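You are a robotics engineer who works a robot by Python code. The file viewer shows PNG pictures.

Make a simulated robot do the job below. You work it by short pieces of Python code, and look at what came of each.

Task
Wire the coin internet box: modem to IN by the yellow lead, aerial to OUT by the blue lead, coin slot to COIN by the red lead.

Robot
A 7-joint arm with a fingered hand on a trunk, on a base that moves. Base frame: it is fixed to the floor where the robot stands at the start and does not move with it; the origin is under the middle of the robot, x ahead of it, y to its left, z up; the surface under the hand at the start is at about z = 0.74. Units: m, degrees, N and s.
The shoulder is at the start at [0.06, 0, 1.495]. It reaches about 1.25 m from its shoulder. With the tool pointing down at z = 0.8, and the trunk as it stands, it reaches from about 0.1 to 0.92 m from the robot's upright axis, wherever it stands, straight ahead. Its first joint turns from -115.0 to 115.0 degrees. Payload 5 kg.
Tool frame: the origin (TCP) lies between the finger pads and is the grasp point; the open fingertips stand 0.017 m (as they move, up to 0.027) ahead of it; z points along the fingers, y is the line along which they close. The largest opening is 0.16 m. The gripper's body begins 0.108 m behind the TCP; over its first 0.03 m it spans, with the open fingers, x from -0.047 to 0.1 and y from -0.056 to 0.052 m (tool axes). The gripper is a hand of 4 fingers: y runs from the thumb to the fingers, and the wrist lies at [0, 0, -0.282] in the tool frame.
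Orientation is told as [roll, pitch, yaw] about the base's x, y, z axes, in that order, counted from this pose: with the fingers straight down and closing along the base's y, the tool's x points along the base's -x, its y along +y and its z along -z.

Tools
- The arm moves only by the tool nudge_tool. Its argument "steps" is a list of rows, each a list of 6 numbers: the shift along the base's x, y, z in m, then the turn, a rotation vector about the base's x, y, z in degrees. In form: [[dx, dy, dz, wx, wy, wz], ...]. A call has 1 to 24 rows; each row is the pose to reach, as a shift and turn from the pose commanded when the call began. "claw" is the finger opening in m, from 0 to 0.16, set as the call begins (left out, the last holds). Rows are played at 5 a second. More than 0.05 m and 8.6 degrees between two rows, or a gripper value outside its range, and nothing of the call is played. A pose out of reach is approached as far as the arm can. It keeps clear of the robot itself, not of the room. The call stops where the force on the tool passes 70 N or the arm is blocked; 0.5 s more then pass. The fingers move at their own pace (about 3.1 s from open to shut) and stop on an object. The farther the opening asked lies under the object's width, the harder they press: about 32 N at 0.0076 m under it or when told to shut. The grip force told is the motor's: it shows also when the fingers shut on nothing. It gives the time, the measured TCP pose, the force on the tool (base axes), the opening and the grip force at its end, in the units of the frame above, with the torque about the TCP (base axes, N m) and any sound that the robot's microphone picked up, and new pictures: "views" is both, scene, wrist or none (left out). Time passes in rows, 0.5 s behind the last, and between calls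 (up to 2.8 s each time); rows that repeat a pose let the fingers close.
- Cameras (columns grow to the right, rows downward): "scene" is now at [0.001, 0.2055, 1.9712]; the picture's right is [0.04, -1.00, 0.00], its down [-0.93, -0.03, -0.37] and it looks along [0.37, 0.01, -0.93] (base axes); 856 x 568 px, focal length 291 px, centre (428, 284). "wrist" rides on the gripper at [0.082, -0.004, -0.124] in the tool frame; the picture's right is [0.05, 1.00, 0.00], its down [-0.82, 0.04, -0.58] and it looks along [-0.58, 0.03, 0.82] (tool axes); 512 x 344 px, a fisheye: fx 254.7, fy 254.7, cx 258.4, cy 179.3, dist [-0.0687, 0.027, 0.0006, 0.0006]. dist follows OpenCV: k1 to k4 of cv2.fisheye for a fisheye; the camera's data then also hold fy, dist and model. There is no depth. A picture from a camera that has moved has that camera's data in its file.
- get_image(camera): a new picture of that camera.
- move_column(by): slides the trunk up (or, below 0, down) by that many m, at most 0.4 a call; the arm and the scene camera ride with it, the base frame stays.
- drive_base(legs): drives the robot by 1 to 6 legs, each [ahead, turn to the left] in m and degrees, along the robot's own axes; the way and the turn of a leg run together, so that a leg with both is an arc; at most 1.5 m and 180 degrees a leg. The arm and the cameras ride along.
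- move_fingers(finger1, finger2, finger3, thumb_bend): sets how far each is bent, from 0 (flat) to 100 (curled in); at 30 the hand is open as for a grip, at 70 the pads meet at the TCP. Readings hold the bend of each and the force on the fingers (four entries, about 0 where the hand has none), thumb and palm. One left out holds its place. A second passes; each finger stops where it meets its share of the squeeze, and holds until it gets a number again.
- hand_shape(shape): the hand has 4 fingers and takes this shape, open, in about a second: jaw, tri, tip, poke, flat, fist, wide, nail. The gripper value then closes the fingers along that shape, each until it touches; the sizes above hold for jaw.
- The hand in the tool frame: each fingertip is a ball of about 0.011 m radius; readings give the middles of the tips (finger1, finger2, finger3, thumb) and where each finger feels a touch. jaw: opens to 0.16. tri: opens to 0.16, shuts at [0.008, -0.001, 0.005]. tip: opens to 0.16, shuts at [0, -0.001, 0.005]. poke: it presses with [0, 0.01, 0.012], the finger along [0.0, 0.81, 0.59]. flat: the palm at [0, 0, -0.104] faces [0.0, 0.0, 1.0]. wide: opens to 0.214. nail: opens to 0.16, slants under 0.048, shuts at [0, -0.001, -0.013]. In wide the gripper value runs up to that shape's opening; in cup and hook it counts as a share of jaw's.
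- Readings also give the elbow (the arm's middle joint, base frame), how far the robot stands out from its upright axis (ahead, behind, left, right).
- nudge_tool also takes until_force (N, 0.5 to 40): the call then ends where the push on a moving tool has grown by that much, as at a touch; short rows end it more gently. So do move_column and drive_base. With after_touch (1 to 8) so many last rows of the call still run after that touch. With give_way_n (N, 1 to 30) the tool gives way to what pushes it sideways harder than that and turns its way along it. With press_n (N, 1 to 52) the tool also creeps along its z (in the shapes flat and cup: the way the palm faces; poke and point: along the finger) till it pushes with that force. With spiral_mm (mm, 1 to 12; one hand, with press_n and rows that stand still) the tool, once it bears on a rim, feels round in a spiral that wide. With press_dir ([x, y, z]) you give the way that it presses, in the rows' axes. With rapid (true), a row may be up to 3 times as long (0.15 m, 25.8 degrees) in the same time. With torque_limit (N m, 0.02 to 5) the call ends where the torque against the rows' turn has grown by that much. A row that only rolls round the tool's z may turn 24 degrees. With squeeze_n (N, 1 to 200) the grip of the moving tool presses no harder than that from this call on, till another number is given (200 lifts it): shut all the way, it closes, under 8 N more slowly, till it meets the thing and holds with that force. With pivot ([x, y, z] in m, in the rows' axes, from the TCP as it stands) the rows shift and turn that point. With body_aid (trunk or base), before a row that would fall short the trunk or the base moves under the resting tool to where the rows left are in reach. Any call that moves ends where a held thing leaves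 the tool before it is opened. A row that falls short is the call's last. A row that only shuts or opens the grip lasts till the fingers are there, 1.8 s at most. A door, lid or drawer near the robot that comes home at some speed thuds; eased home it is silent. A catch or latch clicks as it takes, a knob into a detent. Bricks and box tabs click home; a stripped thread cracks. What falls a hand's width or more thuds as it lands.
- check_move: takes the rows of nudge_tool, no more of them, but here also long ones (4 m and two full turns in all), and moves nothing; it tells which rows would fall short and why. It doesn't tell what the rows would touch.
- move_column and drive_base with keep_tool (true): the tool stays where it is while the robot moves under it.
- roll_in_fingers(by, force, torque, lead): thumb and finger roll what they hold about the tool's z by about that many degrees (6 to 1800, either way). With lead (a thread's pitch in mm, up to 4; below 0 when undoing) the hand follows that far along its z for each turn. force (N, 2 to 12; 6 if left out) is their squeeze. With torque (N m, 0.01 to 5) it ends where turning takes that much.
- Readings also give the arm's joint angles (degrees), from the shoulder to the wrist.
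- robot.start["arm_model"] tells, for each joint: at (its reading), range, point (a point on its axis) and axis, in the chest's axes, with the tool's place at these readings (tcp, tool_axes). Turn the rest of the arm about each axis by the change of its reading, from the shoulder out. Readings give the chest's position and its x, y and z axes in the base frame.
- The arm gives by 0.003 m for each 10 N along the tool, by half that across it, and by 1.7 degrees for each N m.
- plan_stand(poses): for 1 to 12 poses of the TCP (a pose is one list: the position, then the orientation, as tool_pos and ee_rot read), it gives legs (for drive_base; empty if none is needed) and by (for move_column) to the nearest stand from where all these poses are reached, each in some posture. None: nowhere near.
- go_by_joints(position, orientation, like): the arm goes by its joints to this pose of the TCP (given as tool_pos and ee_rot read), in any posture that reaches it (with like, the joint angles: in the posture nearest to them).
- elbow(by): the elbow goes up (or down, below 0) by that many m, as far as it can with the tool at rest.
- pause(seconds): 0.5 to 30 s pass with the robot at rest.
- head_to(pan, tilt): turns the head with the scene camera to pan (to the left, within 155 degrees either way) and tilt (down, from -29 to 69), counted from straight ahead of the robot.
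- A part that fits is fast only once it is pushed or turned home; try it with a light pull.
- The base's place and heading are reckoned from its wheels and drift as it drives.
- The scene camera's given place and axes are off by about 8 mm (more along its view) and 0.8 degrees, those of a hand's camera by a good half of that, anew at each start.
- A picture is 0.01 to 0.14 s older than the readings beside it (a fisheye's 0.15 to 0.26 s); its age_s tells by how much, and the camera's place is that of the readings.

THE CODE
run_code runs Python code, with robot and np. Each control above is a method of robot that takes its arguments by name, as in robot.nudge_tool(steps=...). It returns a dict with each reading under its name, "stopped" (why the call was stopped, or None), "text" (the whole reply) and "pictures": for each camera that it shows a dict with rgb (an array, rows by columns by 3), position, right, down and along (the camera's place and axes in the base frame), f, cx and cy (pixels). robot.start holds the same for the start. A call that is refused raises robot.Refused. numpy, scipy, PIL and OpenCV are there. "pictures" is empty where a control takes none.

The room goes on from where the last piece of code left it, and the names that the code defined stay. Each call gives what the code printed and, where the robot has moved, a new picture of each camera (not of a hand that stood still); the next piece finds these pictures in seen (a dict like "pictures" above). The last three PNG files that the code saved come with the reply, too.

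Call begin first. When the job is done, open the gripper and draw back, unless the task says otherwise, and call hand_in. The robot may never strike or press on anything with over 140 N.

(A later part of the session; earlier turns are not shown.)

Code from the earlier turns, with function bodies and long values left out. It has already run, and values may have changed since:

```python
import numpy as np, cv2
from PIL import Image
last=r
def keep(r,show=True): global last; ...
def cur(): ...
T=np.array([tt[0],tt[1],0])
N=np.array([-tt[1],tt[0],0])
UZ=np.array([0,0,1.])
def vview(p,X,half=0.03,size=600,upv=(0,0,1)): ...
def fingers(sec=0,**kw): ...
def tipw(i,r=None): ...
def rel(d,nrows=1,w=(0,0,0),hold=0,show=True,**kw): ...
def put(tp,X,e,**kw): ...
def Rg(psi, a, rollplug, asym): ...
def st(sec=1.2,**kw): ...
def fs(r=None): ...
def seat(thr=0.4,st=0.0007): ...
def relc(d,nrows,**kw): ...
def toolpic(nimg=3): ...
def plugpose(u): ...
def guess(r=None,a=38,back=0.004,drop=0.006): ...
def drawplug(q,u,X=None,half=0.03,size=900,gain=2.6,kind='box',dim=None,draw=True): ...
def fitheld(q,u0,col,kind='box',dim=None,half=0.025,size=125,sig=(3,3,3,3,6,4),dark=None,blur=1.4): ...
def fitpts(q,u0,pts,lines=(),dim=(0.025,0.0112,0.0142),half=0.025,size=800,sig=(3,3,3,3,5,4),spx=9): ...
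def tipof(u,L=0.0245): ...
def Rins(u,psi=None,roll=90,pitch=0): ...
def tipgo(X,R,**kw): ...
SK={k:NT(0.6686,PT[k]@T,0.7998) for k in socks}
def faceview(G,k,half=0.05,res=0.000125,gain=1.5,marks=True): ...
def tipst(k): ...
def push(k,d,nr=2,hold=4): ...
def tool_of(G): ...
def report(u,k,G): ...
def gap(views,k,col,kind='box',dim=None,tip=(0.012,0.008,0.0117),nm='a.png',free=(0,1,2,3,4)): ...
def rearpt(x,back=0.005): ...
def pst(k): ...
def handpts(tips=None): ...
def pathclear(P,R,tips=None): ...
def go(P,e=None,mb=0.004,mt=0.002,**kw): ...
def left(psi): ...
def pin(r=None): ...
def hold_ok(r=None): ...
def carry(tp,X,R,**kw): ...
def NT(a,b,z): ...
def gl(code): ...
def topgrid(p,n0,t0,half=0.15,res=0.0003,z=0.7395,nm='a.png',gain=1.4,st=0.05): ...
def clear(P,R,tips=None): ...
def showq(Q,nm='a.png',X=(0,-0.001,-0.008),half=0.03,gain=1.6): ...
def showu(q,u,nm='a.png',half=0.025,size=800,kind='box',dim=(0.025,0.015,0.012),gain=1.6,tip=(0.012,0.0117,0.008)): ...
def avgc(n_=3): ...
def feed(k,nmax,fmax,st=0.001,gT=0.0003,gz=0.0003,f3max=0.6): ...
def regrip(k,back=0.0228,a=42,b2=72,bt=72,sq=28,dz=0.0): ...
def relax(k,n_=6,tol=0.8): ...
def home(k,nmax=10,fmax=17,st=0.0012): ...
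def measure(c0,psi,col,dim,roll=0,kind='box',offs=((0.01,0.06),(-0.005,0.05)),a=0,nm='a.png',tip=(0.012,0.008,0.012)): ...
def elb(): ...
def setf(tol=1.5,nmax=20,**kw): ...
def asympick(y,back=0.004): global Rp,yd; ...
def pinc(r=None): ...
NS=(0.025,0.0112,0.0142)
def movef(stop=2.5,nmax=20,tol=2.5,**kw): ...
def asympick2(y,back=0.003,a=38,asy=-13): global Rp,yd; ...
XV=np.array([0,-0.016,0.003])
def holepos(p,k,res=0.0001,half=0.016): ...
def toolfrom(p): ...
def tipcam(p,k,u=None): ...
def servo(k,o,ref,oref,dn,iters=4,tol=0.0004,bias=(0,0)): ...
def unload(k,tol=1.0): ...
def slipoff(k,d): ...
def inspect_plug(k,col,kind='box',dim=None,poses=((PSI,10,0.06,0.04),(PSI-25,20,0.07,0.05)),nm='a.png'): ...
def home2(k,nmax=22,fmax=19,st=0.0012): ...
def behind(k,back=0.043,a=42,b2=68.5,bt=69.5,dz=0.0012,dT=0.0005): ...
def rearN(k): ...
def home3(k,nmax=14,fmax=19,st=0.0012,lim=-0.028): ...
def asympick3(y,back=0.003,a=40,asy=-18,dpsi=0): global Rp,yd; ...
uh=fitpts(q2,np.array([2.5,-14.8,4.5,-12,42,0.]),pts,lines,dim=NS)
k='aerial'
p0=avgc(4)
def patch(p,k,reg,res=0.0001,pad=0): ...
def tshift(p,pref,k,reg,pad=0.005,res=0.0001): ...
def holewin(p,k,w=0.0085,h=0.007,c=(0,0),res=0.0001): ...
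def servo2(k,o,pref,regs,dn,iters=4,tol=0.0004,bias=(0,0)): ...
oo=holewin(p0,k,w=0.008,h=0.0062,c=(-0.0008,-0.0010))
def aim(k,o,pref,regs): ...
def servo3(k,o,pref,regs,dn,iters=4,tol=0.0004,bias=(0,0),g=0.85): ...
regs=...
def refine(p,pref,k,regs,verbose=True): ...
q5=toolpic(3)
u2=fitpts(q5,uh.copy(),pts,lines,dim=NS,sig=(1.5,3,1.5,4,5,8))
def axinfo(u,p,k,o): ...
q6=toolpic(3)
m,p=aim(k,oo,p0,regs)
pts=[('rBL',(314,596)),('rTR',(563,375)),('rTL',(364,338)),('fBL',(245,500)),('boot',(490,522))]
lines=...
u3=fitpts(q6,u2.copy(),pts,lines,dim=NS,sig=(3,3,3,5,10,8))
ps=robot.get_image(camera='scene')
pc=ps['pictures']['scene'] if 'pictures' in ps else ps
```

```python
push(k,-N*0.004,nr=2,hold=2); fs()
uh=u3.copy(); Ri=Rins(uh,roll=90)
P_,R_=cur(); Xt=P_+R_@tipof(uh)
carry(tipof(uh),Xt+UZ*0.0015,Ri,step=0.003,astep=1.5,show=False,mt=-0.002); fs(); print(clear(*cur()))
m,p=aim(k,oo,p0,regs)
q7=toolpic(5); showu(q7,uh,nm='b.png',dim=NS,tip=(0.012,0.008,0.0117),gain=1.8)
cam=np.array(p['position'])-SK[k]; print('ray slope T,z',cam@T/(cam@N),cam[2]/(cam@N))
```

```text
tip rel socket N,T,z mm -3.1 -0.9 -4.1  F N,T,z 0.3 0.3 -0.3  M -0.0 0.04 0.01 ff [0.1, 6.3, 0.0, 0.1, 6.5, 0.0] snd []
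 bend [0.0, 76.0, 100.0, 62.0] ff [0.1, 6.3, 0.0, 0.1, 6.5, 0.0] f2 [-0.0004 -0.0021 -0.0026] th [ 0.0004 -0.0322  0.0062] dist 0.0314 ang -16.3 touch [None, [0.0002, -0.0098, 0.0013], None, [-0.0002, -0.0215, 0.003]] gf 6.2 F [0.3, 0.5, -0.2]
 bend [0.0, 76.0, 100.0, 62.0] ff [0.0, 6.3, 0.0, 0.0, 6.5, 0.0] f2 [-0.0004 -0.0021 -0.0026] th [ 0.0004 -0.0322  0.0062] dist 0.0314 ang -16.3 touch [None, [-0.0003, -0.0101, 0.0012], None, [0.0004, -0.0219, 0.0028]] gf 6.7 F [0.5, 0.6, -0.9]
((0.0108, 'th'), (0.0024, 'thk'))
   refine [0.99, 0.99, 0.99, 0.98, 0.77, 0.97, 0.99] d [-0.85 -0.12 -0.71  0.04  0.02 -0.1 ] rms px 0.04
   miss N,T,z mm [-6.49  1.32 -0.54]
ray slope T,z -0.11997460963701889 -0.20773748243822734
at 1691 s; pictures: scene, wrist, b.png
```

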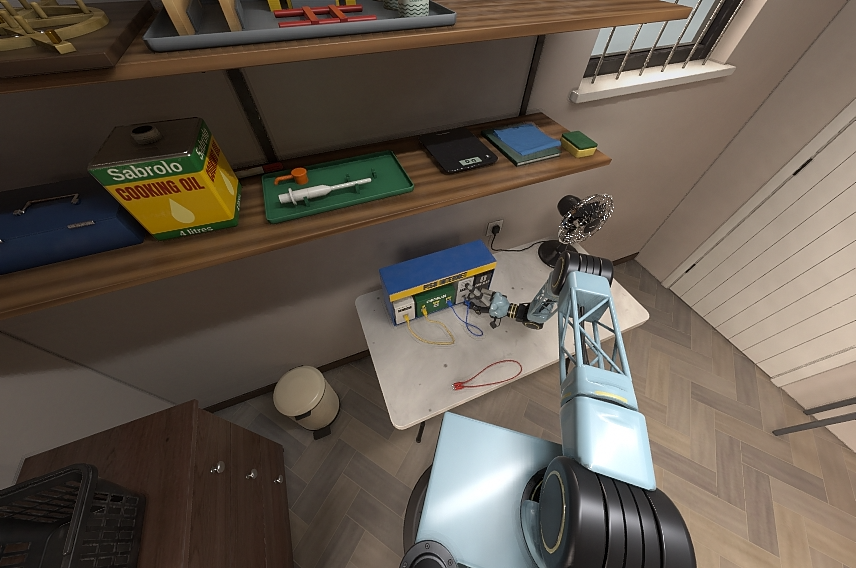

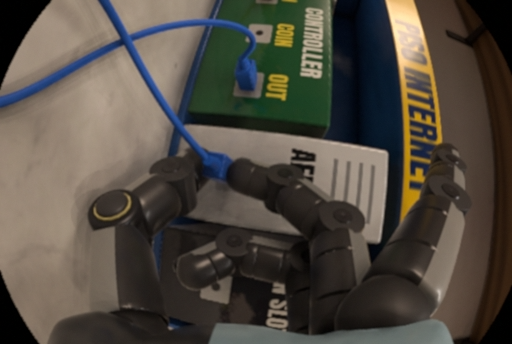

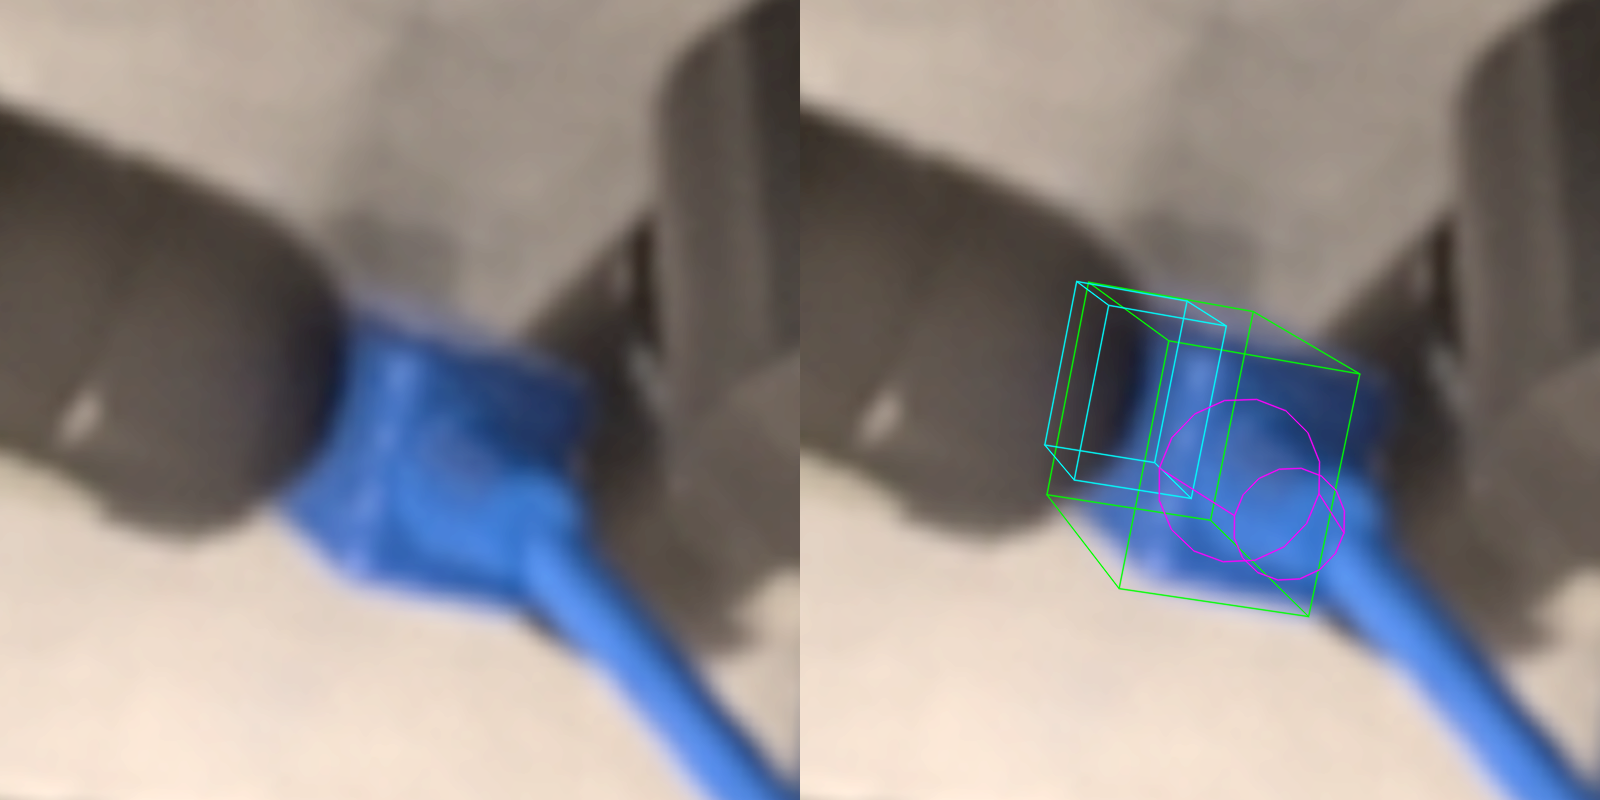

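```python
pts=[('rBL',(347,586)),('rTR',(595,375)),('rTL',(400,335)),('fBL',(271,510)),('boot',(523,526))]
lines=[('rBL','rBR',(400,594)),('rBL','rBR',(500,613)),('rTR','rBR',(583,430)),('fTL','fTR',(360,290)),('fTL','fTR',(450,312)),('rTL','rBL',(377,440)),('fBL','rBL',(310,548))]
uh=fitpts(q7,np.array([4.4,-17,1,-12,47,0.]),pts,lines,dim=NS,sig=(3,3,3,4,10,8))
showu(q7,uh,nm='b.png',dim=NS,tip=(0.012,0.008,0.0117),gain=1.8)
axinfo(uh,p,k,oo)
Ri=Rins(uh,roll=90); P_,R_=cur(); Xt=P_+R_@tipof(uh)
print(clear(SK[k]-Ri@tipof(uh)+N*0.008,Ri))
```

```text
held [  5.4917 -16.693   -0.8228 -10.9611  48.2004  -1.6471] sd [1.0178 0.3162 1.554  1.8954 0.6662 1.9354] res [-0.1  0.1 -0.1 -0.   0.2  0.1 -0.  -1.2 -0.1 -0.6 -0.4 -0.2 -0.3 -0.6  0.   0.3  0.4  0.4  0.1 -0.6  0.3  0.1 -0.2]
tip [-8.57  1.3  -2.03] axis yaw(+T),pitch(+up) -0.8 -0.6 y axis T,z 0.017 1.0
((-0.0054, 'th'), (0.0069, 'thk'))
at 1691 s; pictures: b.png
```

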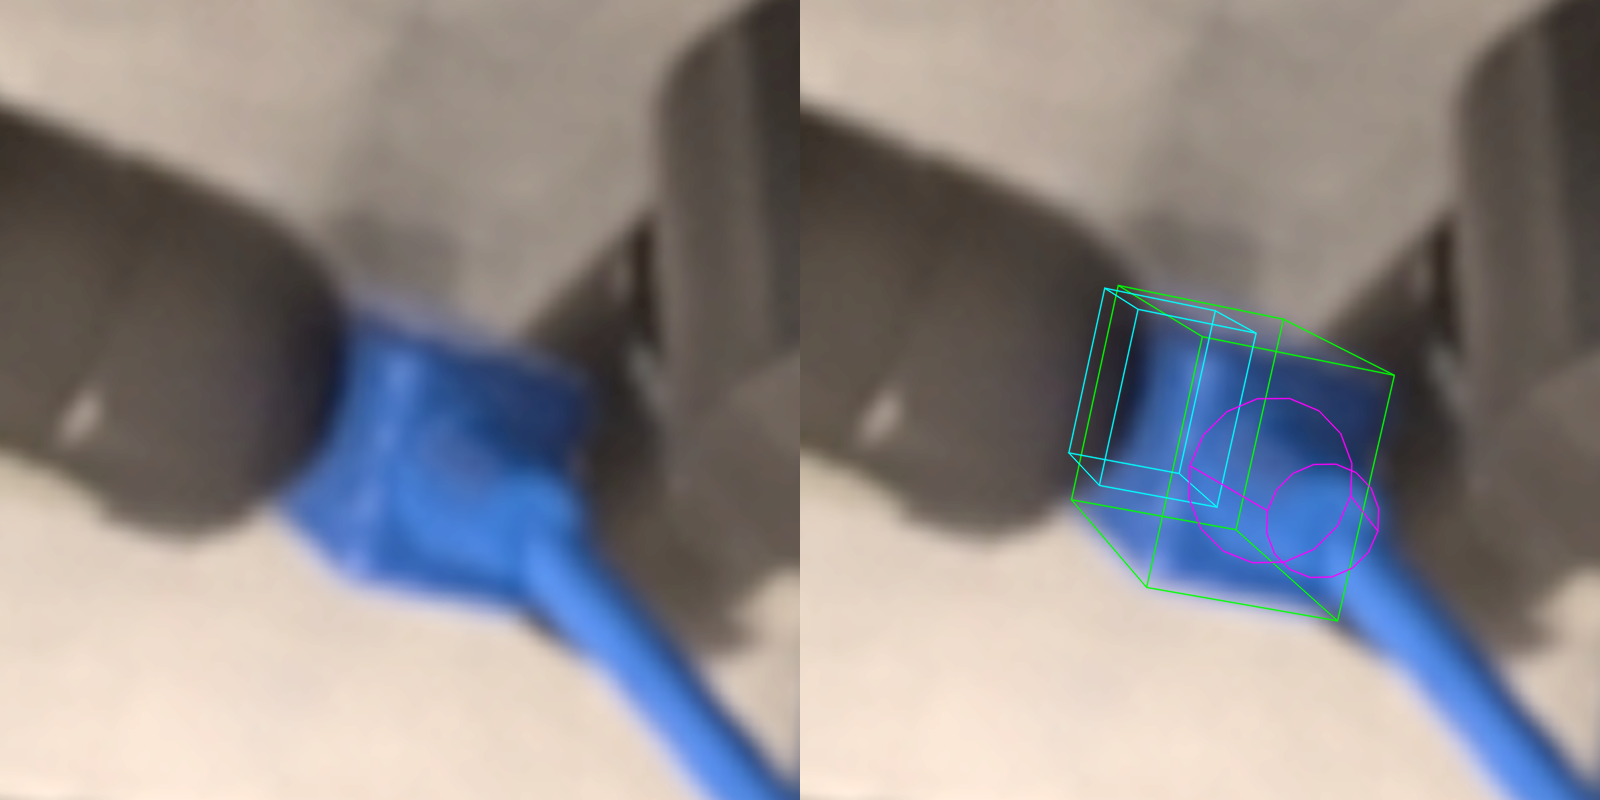

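```python
carry(tipof(uh),Xt+UZ*0.002-T*0.001,Ri,step=0.003,astep=1.5,show=False,mt=-0.002); fs()
m,p=servo3(k,oo,p0,regs,0.0055,iters=5,bias=(0.0004,0.0009))
def feed2(k,nmax,fmax,st=0.0007,gT=0.0,gz=0.0):
    F=np.array(last.get('mean force') or last['contact_force'])
    for i in range(nmax):
        d=N*st+T*np.clip(gT*(F@T),-0.0005,0.0005)*(abs(F@T)>0.6)+UZ*np.clip(gz*F[2],-0.0005,0.0005)*(abs(F[2])>0.6)
        F=push(k,d,nr=1,hold=4); f=np.array(last['fingertips']); print('      f2,th',f[1],f[3])
        if -F@N>fmax or not hold_ok() or last['finger forces'][2]>0.6 or 'heard' in last['text']: break
    return F
F=feed2(k,9,1.5)
m,p=aim(k,oo,p0,regs)
q8=toolpic(3); showu(q8,uh,nm='b.png',dim=NS,tip=(0.012,0.008,0.0117),gain=1.8)
```

```text
bend [0.0, 76.0, 100.0, 62.0] ff [0.0, 6.2, 0.0, 0.0, 6.4, 0.0] f2 [-0.0004 -0.0021 -0.0026] th [ 0.0004 -0.0322  0.0062] dist 0.0314 ang -16.3 touch [None, [-0.0001, -0.0095, 0.0006], None, [0.0004, -0.0215, 0.0033]] gf 6.6 F [0.0, 0.1, 0.5]
   refine [0.99, 0.99, 0.99, 0.99, 0.93, 0.97, 0.99] d [ 0.05  1.32 -0.32 -0.07 -0.09 -0.07] rms px 0.06
   miss N,T,z mm [-8.15 -0.21  0.06]
   refine [0.99, 0.99, 0.99, 0.99, 0.95, 0.97, 0.99] d [ 0.31  0.69 -0.19 -0.05 -0.07 -0.09] rms px 0.08
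   miss N,T,z mm [-5.43  0.28  1.07]
 tip rel socket N,T,z mm -4.8 -1.8 -0.3  F N,T,z 0.3 0.2 -0.2  M -0.01 -0.01 0.01 ff [0.0, 6.2, 0.0, 0.1, 6.4, 0.1] snd []
      f2,th [-0.0004 -0.0021 -0.0026] [ 0.0004 -0.0322  0.0062]
 tip rel socket N,T,z mm -4.4 -1.6 0.5  F N,T,z -0.2 0.2 -0.2  M 0.0 -0.05 -0.03 ff [0.1, 6.2, 0.1, 0.0, 6.4, 0.0] snd []
      f2,th [-0.0004 -0.0021 -0.0026] [ 0.0004 -0.0322  0.0062]
 tip rel socket N,T,z mm -2.4 -1.9 0.2  F N,T,z -0.1 0.3 -0.2  M 0.03 -0.02 0.0 ff [0.1, 2.3, 0.0, 0.0, 2.7, 0.1] snd []
      f2,th [ 0.0002 -0.0002 -0.001 ] [ 0.0002 -0.0322  0.0038]
 tip rel socket N,T,z mm -2.7 -1.8 0.1  F N,T,z -0.2 0.1 -0.6  M -0.02 -0.0 0.04 ff [0.0, 3.2, 0.1, 0.1, 3.4, 0.0] snd []
    stopped in row 5: the held thing left the tool; the commanded pose is now the measured one
      f2,th [ 0.0003  0.0007 -0.0023] [ 0.0006 -0.0299  0.0055]
 tip rel socket N,T,z mm -2.4 -1.8 0.2  F N,T,z 0.1 0.1 -0.1  M 0.0 0.01 -0.02 ff [0.0, 2.6, 0.0, 0.0, 2.7, 0.0] snd []
      f2,th [ 0.0003 -0.0029 -0.0016] [-0.001  -0.035   0.0019]
 tip rel socket N,T,z mm -2.3 -1.3 -0.1  F N,T,z -0.2 0.1 0.1  M 0.01 0.02 0.0 ff [0.0, 2.6, 0.0, 0.1, 2.7, 0.1] snd []
      f2,th [ 0.0003 -0.0029 -0.0016] [-0.001  -0.035   0.0019]
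 tip rel socket N,T,z mm -0.9 0.2 0.8  F N,T,z -0.1 -0.2 -0.1  M 0.01 0.04 0.02 ff [0.0, 2.5, 0.0, 0.0, 2.8, 0.0] snd []
      f2,th [ 0.0003 -0.0029 -0.0016] [-0.001  -0.035   0.0019]
 tip rel socket N,T,z mm -0.7 -1.0 0.6  F N,T,z -0.4 0.2 -0.3  M 0.01 -0.0 -0.03 ff [0.0, 2.8, 0.0, 0.0, 2.8, 0.1] snd []
      f2,th [ 0.0003 -0.0029 -0.0016] [-0.001  -0.035   0.0019]
 tip rel socket N,T,z mm 0.3 0.8 1.3  F N,T,z -1.8 -0.2 -0.0  M 0.04 0.0 -0.02 ff [0.1, 3.0, 0.0, 0.0, 2.9, 0.0] snd []
      f2,th [-0.0002 -0.0033 -0.0037] [-0.001  -0.035   0.0019]
   refine [0.99, 0.99, 0.99, 0.98, 0.93, 0.97, 0.99] d [-1.26  0.38  0.08  0.03 -0.03  0.01] rms px 0.05
   miss N,T,z mm [-0.39  1.72  0.48]
at 1706 s; pictures: scene, wrist, b.png
```

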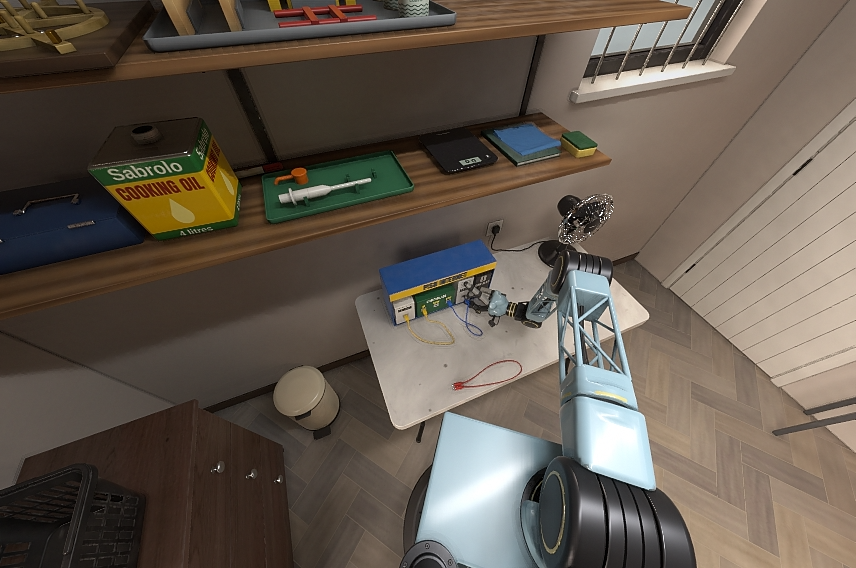

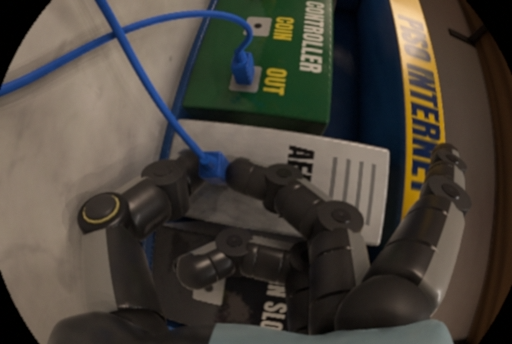

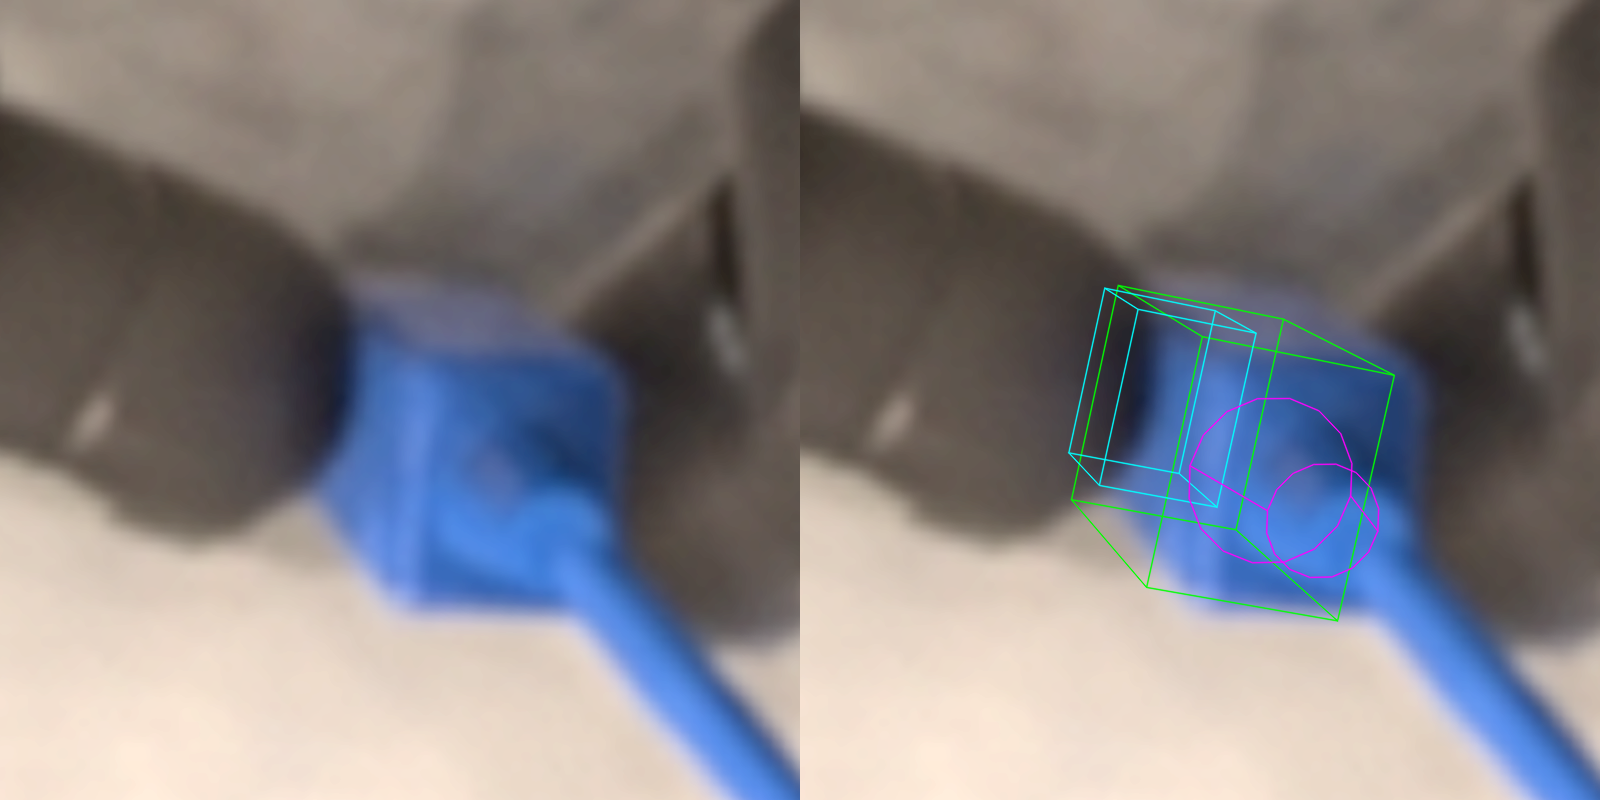

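```python
push(k,-N*0.004,nr=2,hold=2); fs()
for i in range(4):
    keep(robot.pause(seconds=0.5),False); fs()
print(last['text'])
q9=toolpic(3); showq([q7,q8,q9],X=XV,half=0.05)
```

```text
tip rel socket N,T,z mm -2.5 -0.2 1.2  F N,T,z 0.3 -0.3 -0.4  M -0.01 0.0 0.01 ff [0.0, 2.8, 0.1, 0.0, 3.0, 0.0] snd []
 bend [0.0, 76.0, 100.0, 57.0] ff [0.0, 2.8, 0.1, 0.0, 3.0, 0.0] f2 [-0.0002 -0.0033 -0.0037] th [-0.001  -0.035   0.0019] dist 0.0322 ang -10.0 touch [None, [-0.0016, -0.0107, -0.0012], None, [0.0013, -0.024, 0.0003]] gf 2.5 F [0.1, 0.4, -0.4]
 bend [0.0, 76.0, 100.0, 57.0] ff [0.0, 2.8, 0.1, 0.0, 3.0, 0.0] f2 [-0.0002 -0.0033 -0.0037] th [-0.001  -0.035   0.0019] dist 0.0322 ang -10.0 touch [None, [-0.0008, -0.0106, -0.0012], None, [0.0006, -0.0239, 0.0009]] gf 2.9 F [-0.4, 0.2, -0.7]
 bend [0.0, 76.0, 100.0, 57.0] ff [0.0, 2.8, 0.0, 0.1, 3.1, 0.0] f2 [-0.0002 -0.0033 -0.0037] th [-0.001  -0.035   0.0019] dist 0.0322 ang -10.0 touch [None, [-0.0001, -0.0107, -0.0014], None, [0.0008, -0.0237, 0.0005]] gf 2.7 F [-1.1, 0.2, 0.0]
 bend [0.0, 76.0, 100.0, 57.0] ff [0.0, 2.8, 0.1, 0.0, 3.1, 0.1] f2 [-0.0002 -0.0033 -0.0037] th [-0.001  -0.035   0.0019] dist 0.0322 ang -10.0 touch [None, [-0.0018, -0.0105, -0.0018], None, [0.001, -0.024, 0.0007]] gf 2.9 F [0.0, -0.3, -0.6]
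 bend [0.0, 76.0, 100.0, 57.0] ff [0.0, 2.8, 0.0, 0.0, 3.0, 0.1] f2 [-0.0002 -0.0033 -0.0037] th [-0.001  -0.035   0.0019] dist 0.0322 ang -10.0 touch [None, [-0.0011, -0.0105, -0.002], None, [0.0013, -0.0244, 0.0013]] gf 3.0 F [0.5, 0.0, -0.3]
t: 1709.2
tool_pos: [0.626, 0.249, 0.8174]
ee_rot: [80.3, -0.9, -10.5]
contact_force: [0.5, 0.0, -0.3]
mean force: [-0.22, -0.14, -0.22]
moment: [-0.02, -0.06, 0.01]
grip_width: 0.1499
gripper_force: 3.0
shape: fingers
bend: [0.0, 76.0, 100.0, 57.0]
finger forces: [0.0, 2.8, 0.0, 0.0, 3.0, 0.1]
fingertips: [[0.0301, 0.1263, -0.016], [-0.0002, -0.0033, -0.0037], [-0.03, -0.0243, -0.052], [-0.001, -0.035, 0.0019]]
touch: [-, [-0.0011, -0.0105, -0.002], -, [0.0013, -0.0244, 0.0013]]
joint angles: [2.0, 92.3, -0.1, 73.0, -84.2, -78.6, 13.9]
elbow: [0.4153, -0.0179, 1.2969]
trunk travel left (down, up): [-0.717, 0.273]
robot x, y, heading: [-0.1352, 0.002, -0.2]
stands out: [0.803, 0.31, 0.35, 0.35]
chest position: [-0.1404, 0.0012, 1.362]
chest axes: [[1.0, -0.0014, -0.0001], [0.0014, 1.0, -0.0001], [0.0001, 0.0001, 1.0]]
head pan, tilt: [15.1, 52.0]
at 1709 s; pictures: scene, wrist, a.png
```

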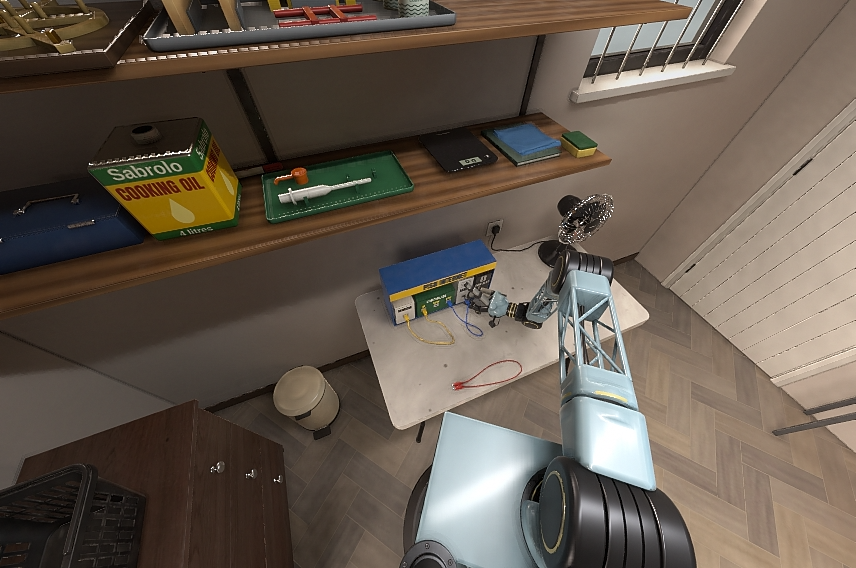

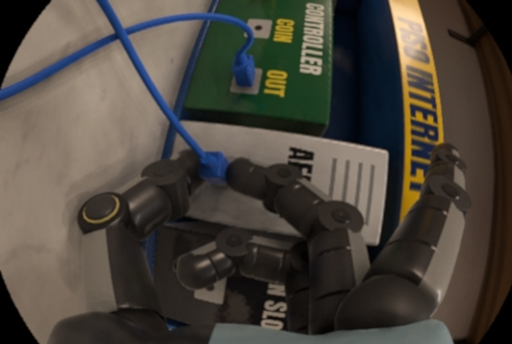

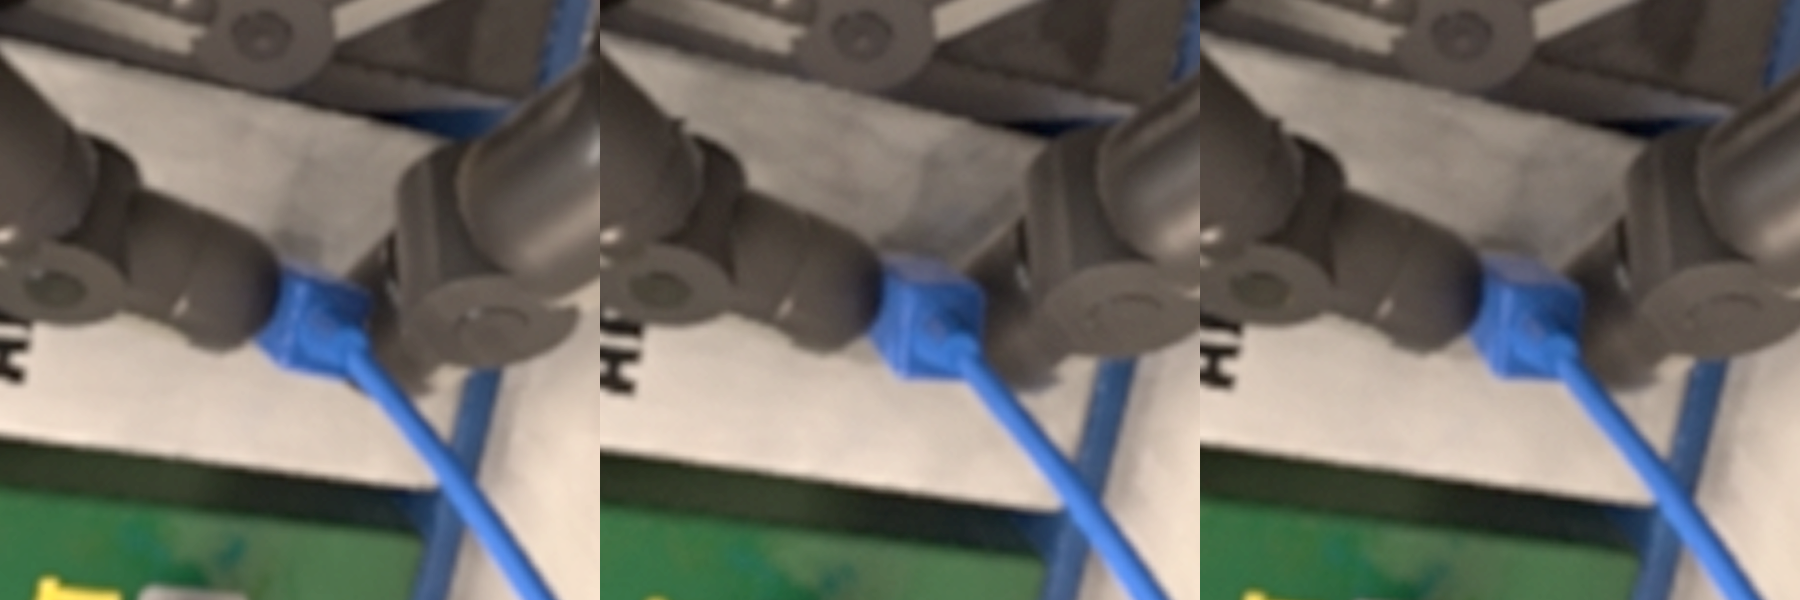

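```python
fingers(0.5,finger2=78,thumb_bend=63); fs()
for i in range(4):
    keep(robot.pause(seconds=1.0),False); fs()
qa=toolpic(3)
for i in range(4):
    rel(N*0.0005*(1 if i%2 else -1),1,hold=4,show=False); fs()
qb=toolpic(4); showq([q9,qa,qb],X=XV)
showu(qb,uh,nm='b.png',dim=NS,tip=(0.012,0.008,0.0117),gain=1.8)
```

```text
bend [0.0, 77.0, 100.0, 61.0] ff [0.1, 4.5, 0.1, 0.1, 4.5, 0.0] tips [[0.0301, 0.1263, -0.016], [0.0003, -0.0042, -0.0061], [-0.03, -0.0243, -0.052], [0.0009, -0.0337, 0.006]] w 0.1495 gf 5.0
 bend [0.0, 77.0, 100.0, 61.0] ff [0.1, 4.5, 0.1, 0.1, 4.5, 0.0] f2 [ 0.0003 -0.0042 -0.0061] th [ 0.0009 -0.0337  0.006 ] dist 0.0319 ang -22.3 touch [None, [-0.001, -0.0105, 0.0033], None, [0.0003, -0.025, 0.0032]] gf 5.0 F [-0.4, -0.2, -0.3]
 bend [0.0, 77.0, 100.0, 61.0] ff [0.0, 4.5, 0.1, 0.0, 4.5, 0.1] f2 [ 0.0003 -0.0042 -0.0061] th [ 0.0009 -0.0337  0.006 ] dist 0.0319 ang -22.3 touch [None, [-0.0002, -0.0102, 0.0033], None, [0.0007, -0.0245, 0.003]] gf 4.3 F [-0.5, 0.8, -0.7]
 bend [0.0, 78.0, 100.0, 61.0] ff [0.1, 4.4, 0.1, 0.0, 4.6, 0.1] f2 [ 0.0004 -0.005  -0.0062] th [ 0.0009 -0.0337  0.006 ] dist 0.0312 ang -23.0 touch [None, [-0.0003, -0.0117, 0.0014], None, [0.0001, -0.025, 0.003]] gf 4.6 F [-0.5, -0.1, 0.3]
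 bend [0.0, 78.0, 100.0, 61.0] ff [0.2, 4.5, 0.1, 0.1, 4.4, 0.1] f2 [ 0.0004 -0.005  -0.0062] th [ 0.0009 -0.0337  0.006 ] dist 0.0312 ang -23.0 touch [None, [0.0004, -0.0128, 0.0014], None, [-0.0005, -0.0247, 0.0025]] gf 4.3 F [-0.3, -0.2, -0.3]
 bend [0.0, 78.0, 100.0, 61.0] ff [0.1, 4.4, 0.0, 0.0, 4.4, 0.0] f2 [ 0.0004 -0.005  -0.0062] th [ 0.0009 -0.0337  0.006 ] dist 0.0312 ang -23.0 touch [None, [-0.0008, -0.0125, 0.0021], None, [-0.0001, -0.0249, 0.003]] gf 4.5 F [-0.3, 0.4, -0.7]
 bend [0.0, 78.0, 100.0, 61.0] ff [0.0, 4.0, 0.1, 0.0, 4.1, 0.0] f2 [ 0.0002 -0.0052 -0.006 ] th [ 0.0009 -0.0337  0.006 ] dist 0.0309 ang -22.8 touch [None, [0.0008, -0.0133, 0.0016], None, [-0.0003, -0.0263, 0.0033]] gf 4.1 F [-0.3, -0.3, 0.2]
 bend [0.0, 78.0, 100.0, 61.0] ff [0.0, 3.5, 0.1, 0.1, 3.6, 0.0] f2 [ 0.0005 -0.0062 -0.0072] th [ 0.0009 -0.0337  0.006 ] dist 0.0305 ang -25.6 touch [None, [0.0, -0.0143, 0.0008], None, [0.0005, -0.0268, 0.0017]] gf 3.4 F [-0.1, 0.2, 0.0]
 bend [0.0, 79.0, 100.0, 61.0] ff [0.0, 3.4, 0.0, 0.1, 3.4, 0.0] f2 [ 0.0004 -0.0071 -0.0069] th [ 0.0009 -0.0337  0.006 ] dist 0.0296 ang -25.9 touch [None, [0.0004, -0.0136, 0.0016], None, [0.0, -0.0276, 0.0046]] gf 3.1 F [-0.6, -0.4, 1.1]
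 bend [0.0, 79.0, 100.0, 61.0] ff [0.1, 3.2, 0.1, 0.1, 3.2, 0.0] f2 [ 0.0001 -0.0077 -0.008 ] th [ 0.0009 -0.0337  0.006 ] dist 0.0295 ang -28.3 touch [None, [0.0003, -0.0142, 0.0002], None, [0.0002, -0.0279, 0.002]] gf 3.5 F [-0.5, -0.4, 0.1]
at 1719 s; pictures: scene, wrist, a.png, b.png
```

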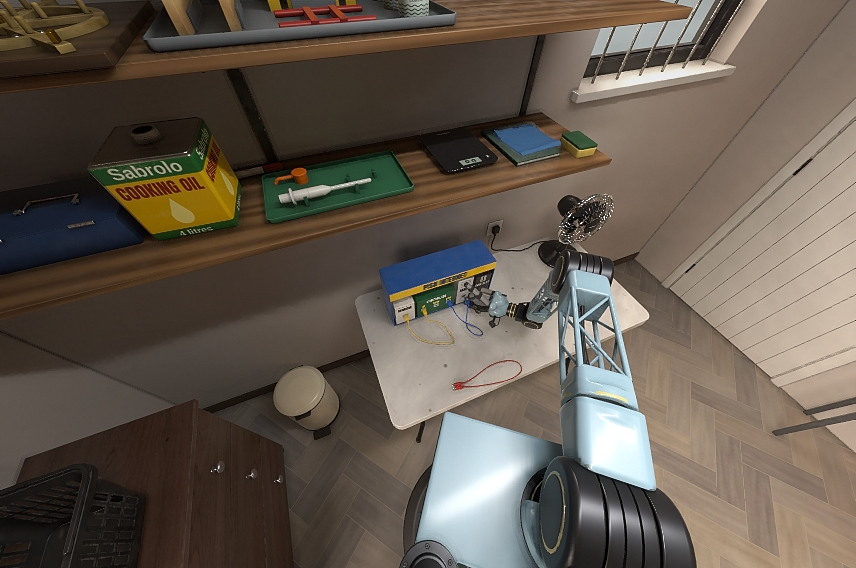

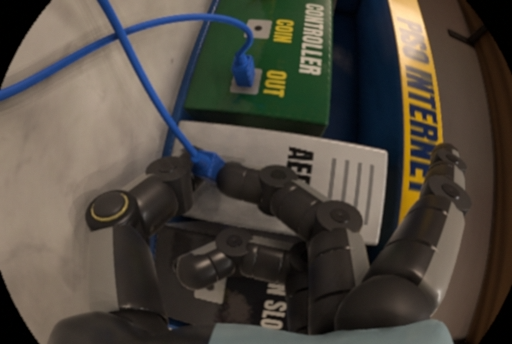

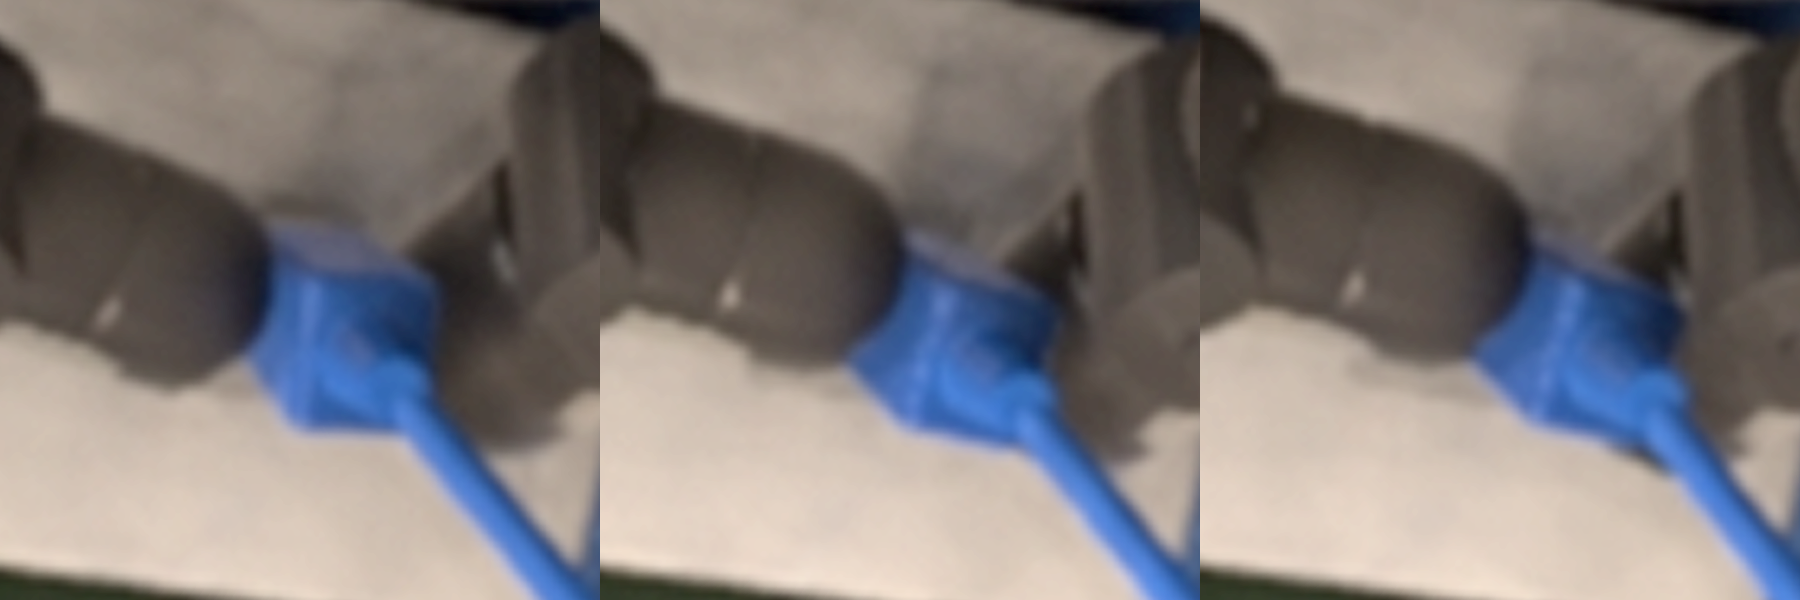

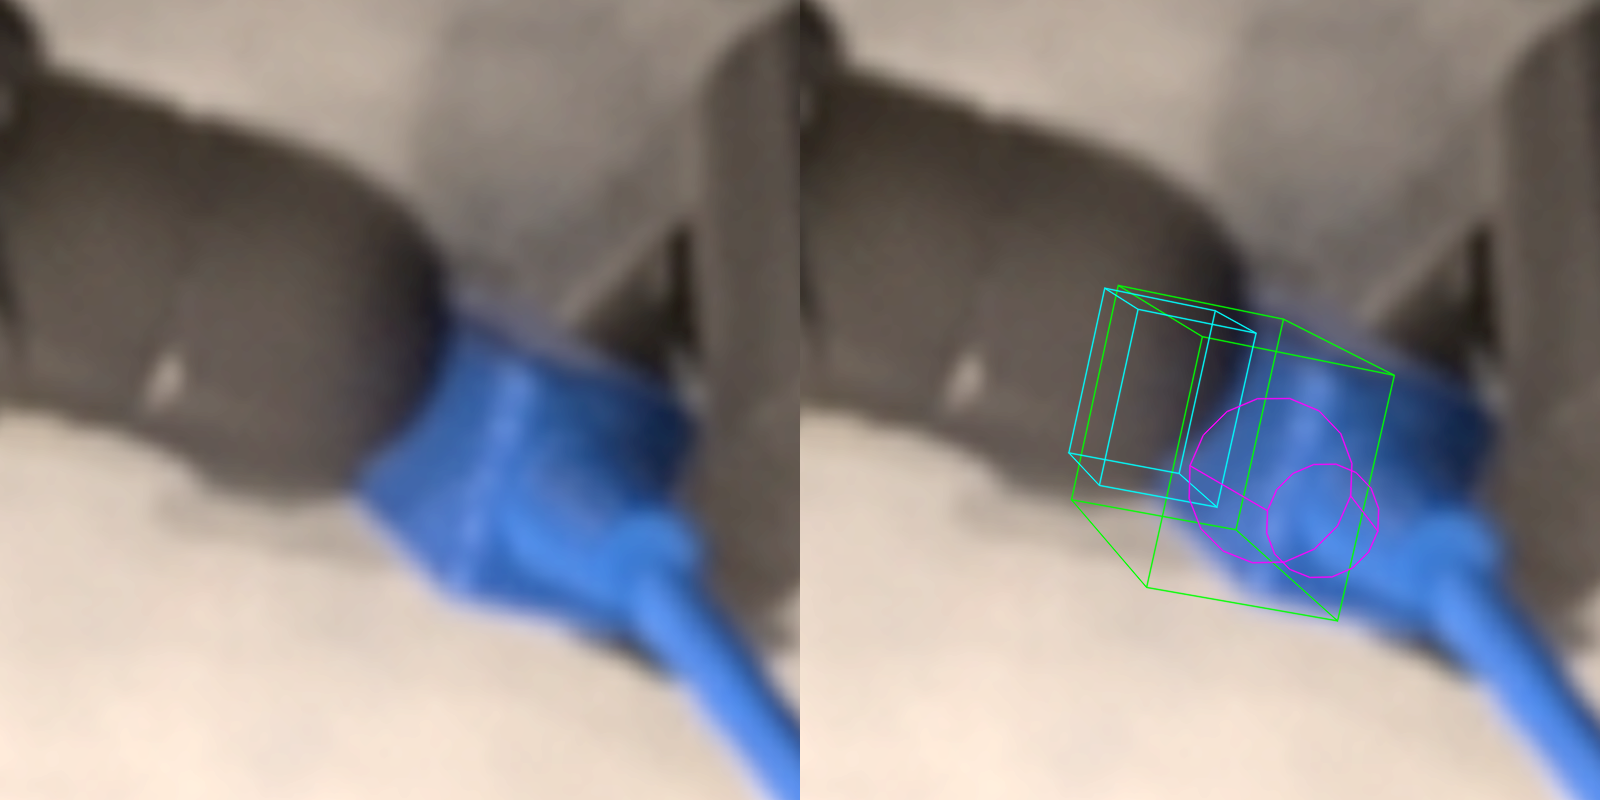

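```python
fingers(0,thumb_bend=65); fs()
c_=np.array([0.005,-0.021,-0.001])
try:
    r=put(c_,NT(0.55,0.16,0.805),Rins(uh,roll=45),step=0.02,astep=8,show=False,mt=-0.003); fs(); print(r['stopped'])
    r=put(c_,NT(0.50,0.13,0.80),Rins(uh,roll=10),step=0.02,astep=8,show=False,mt=-0.003); fs(); print(r['stopped'])
except Exception as e: print(e)
showq([toolpic(2)],X=XV)
```

```text
bend [0.0, 74.0, 100.0, 37.0] ff [0.1, 8.8, 0.0, 0.0, 9.0, 0.1] tips [[0.0301, 0.1263, -0.016], [-0.0002, 0.0026, -0.0017], [-0.03, -0.0243, -0.052], [0.0003, -0.0217, 0.0044]] w 0.1376 gf 8.7
 bend [0.0, 74.0, 100.0, 37.0] ff [0.1, 8.8, 0.0, 0.0, 9.0, 0.1] f2 [-0.0002  0.0026 -0.0017] th [ 0.0003 -0.0217  0.0044] dist 0.0251 ang -14.1 touch [None, [0.0006, -0.0029, -0.0004], None, [0.0002, -0.0151, 0.0028]] gf 8.7 F [-0.4, 0.2, 0.2]
 bend [0.0, 74.0, 100.0, 37.0] ff [0.0, 8.9, 0.0, 0.0, 9.0, 0.1] f2 [-0.0002  0.0026 -0.0017] th [ 0.0003 -0.0217  0.0044] dist 0.0251 ang -14.1 touch [None, [-0.0002, -0.0026, -0.0015], None, [0.0, -0.0155, 0.003]] gf 9.0 F [0.2, -0.4, 0.2]
None
 bend [0.0, 74.0, 100.0, 37.0] ff [0.0, 8.9, 0.0, 0.1, 8.9, 0.0] f2 [-0.0002  0.0026 -0.0017] th [ 0.0003 -0.0217  0.0044] dist 0.0251 ang -14.1 touch [None, [-0.0008, -0.0034, -0.0007], None, [0.0004, -0.015, 0.0026]] gf 9.1 F [0.8, 0.5, 0.3]
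None
at 1723 s; pictures: scene, wrist, a.png
```

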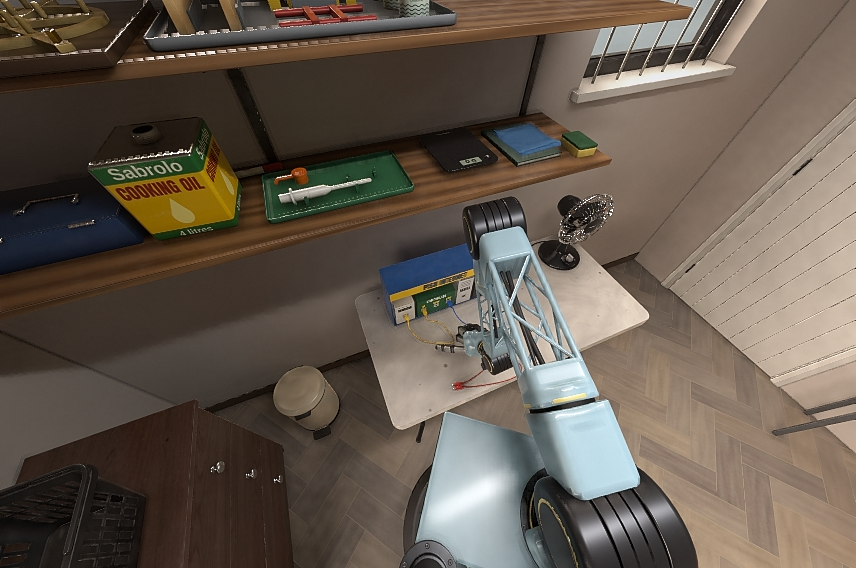

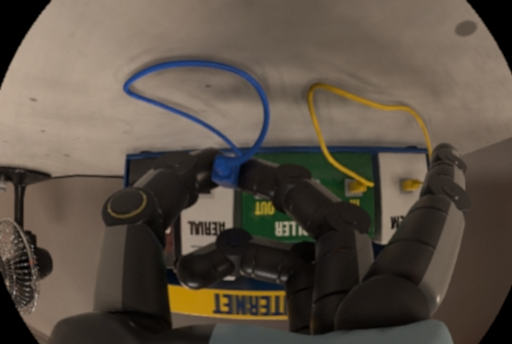

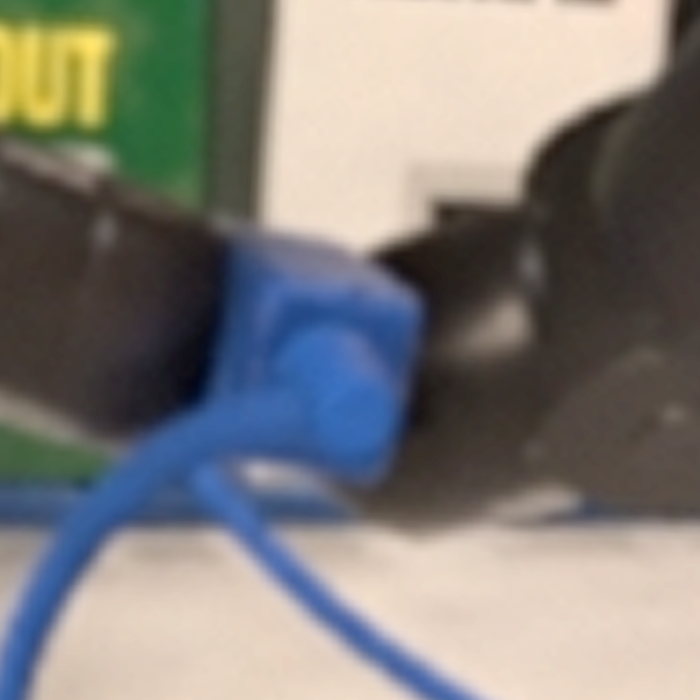

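```python
PP=np.array([0,-0.009,0.001])
carry(PP,NT(0.45,0.03,0.81),Rg(75,44,0,-14),show=False); fs()
carry(PP,NT(0.385,-0.072,0.80),Rg(112,44,0,-14),show=False); fs(); elb()
r=put(PP,NT(0.385,-0.072,0.762),Rg(112,44,0,-14),step=0.008,until_force=2.5,show=False,mt=-0.03); print(r['stopped']); fs()
for i in range(12):
    if last['contact_force'][2]>1.5 or last['finger forces'][0]>0.5: break
    rel(-UZ*0.001,1,hold=1,show=False)
fs(); print([tipw(i) for i in (1,3)])
q1=toolpic(2); showq([q1],X=XV)
```

```text
bend [0.0, 74.0, 100.0, 37.0] ff [0.1, 8.9, 0.1, 0.0, 8.8, 0.0] f2 [-0.0002  0.0026 -0.0017] th [ 0.0003 -0.0217  0.0044] dist 0.0251 ang -14.1 touch [None, [0.0004, -0.0028, -0.0016], None, [-0.0004, -0.0155, 0.0031]] gf 9.3 F [-0.4, -0.2, 0.2]
 bend [0.0, 74.0, 100.0, 37.0] ff [0.0, 9.0, 0.1, 0.1, 8.8, 0.1] f2 [-0.0002  0.0026 -0.0017] th [ 0.0003 -0.0217  0.0044] dist 0.0251 ang -14.1 touch [None, [-0.0001, -0.003, -0.001], None, [0.0006, -0.0146, 0.0031]] gf 8.9 F [-0.9, 0.7, -0.8]
elbow N,T,z 0.436 -0.106 1.377 joints [-46.3, 83.9, -25.2, 126.8, -52.1, -83.4, -112.2]
None
 bend [0.0, 74.0, 100.0, 37.0] ff [0.0, 9.0, 0.1, 0.1, 8.9, 0.0] f2 [-0.0002  0.0026 -0.0017] th [ 0.0003 -0.0217  0.0044] dist 0.0251 ang -14.1 touch [None, [0.0003, -0.0027, -0.0007], None, [0.0, -0.015, 0.0031]] gf 8.6 F [0.0, -1.0, -0.7]
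 bend [0.0, 74.0, 100.0, 37.0] ff [0.1, 9.0, 0.0, 0.0, 12.6, 0.1] f2 [-0.0002  0.0026 -0.0017] th [ 0.0003 -0.0217  0.0044] dist 0.0251 ang -14.1 touch [None, [0.0003, -0.0039, -0.0012], None, [0.0021, -0.0161, 0.0073]] gf 10.6 F [-0.4, -0.2, 2.9]
[array([0.2509, 0.2872, 0.7559]), array([0.2742, 0.2964, 0.7556])]
at 1733 s; pictures: scene, wrist, a.png
```

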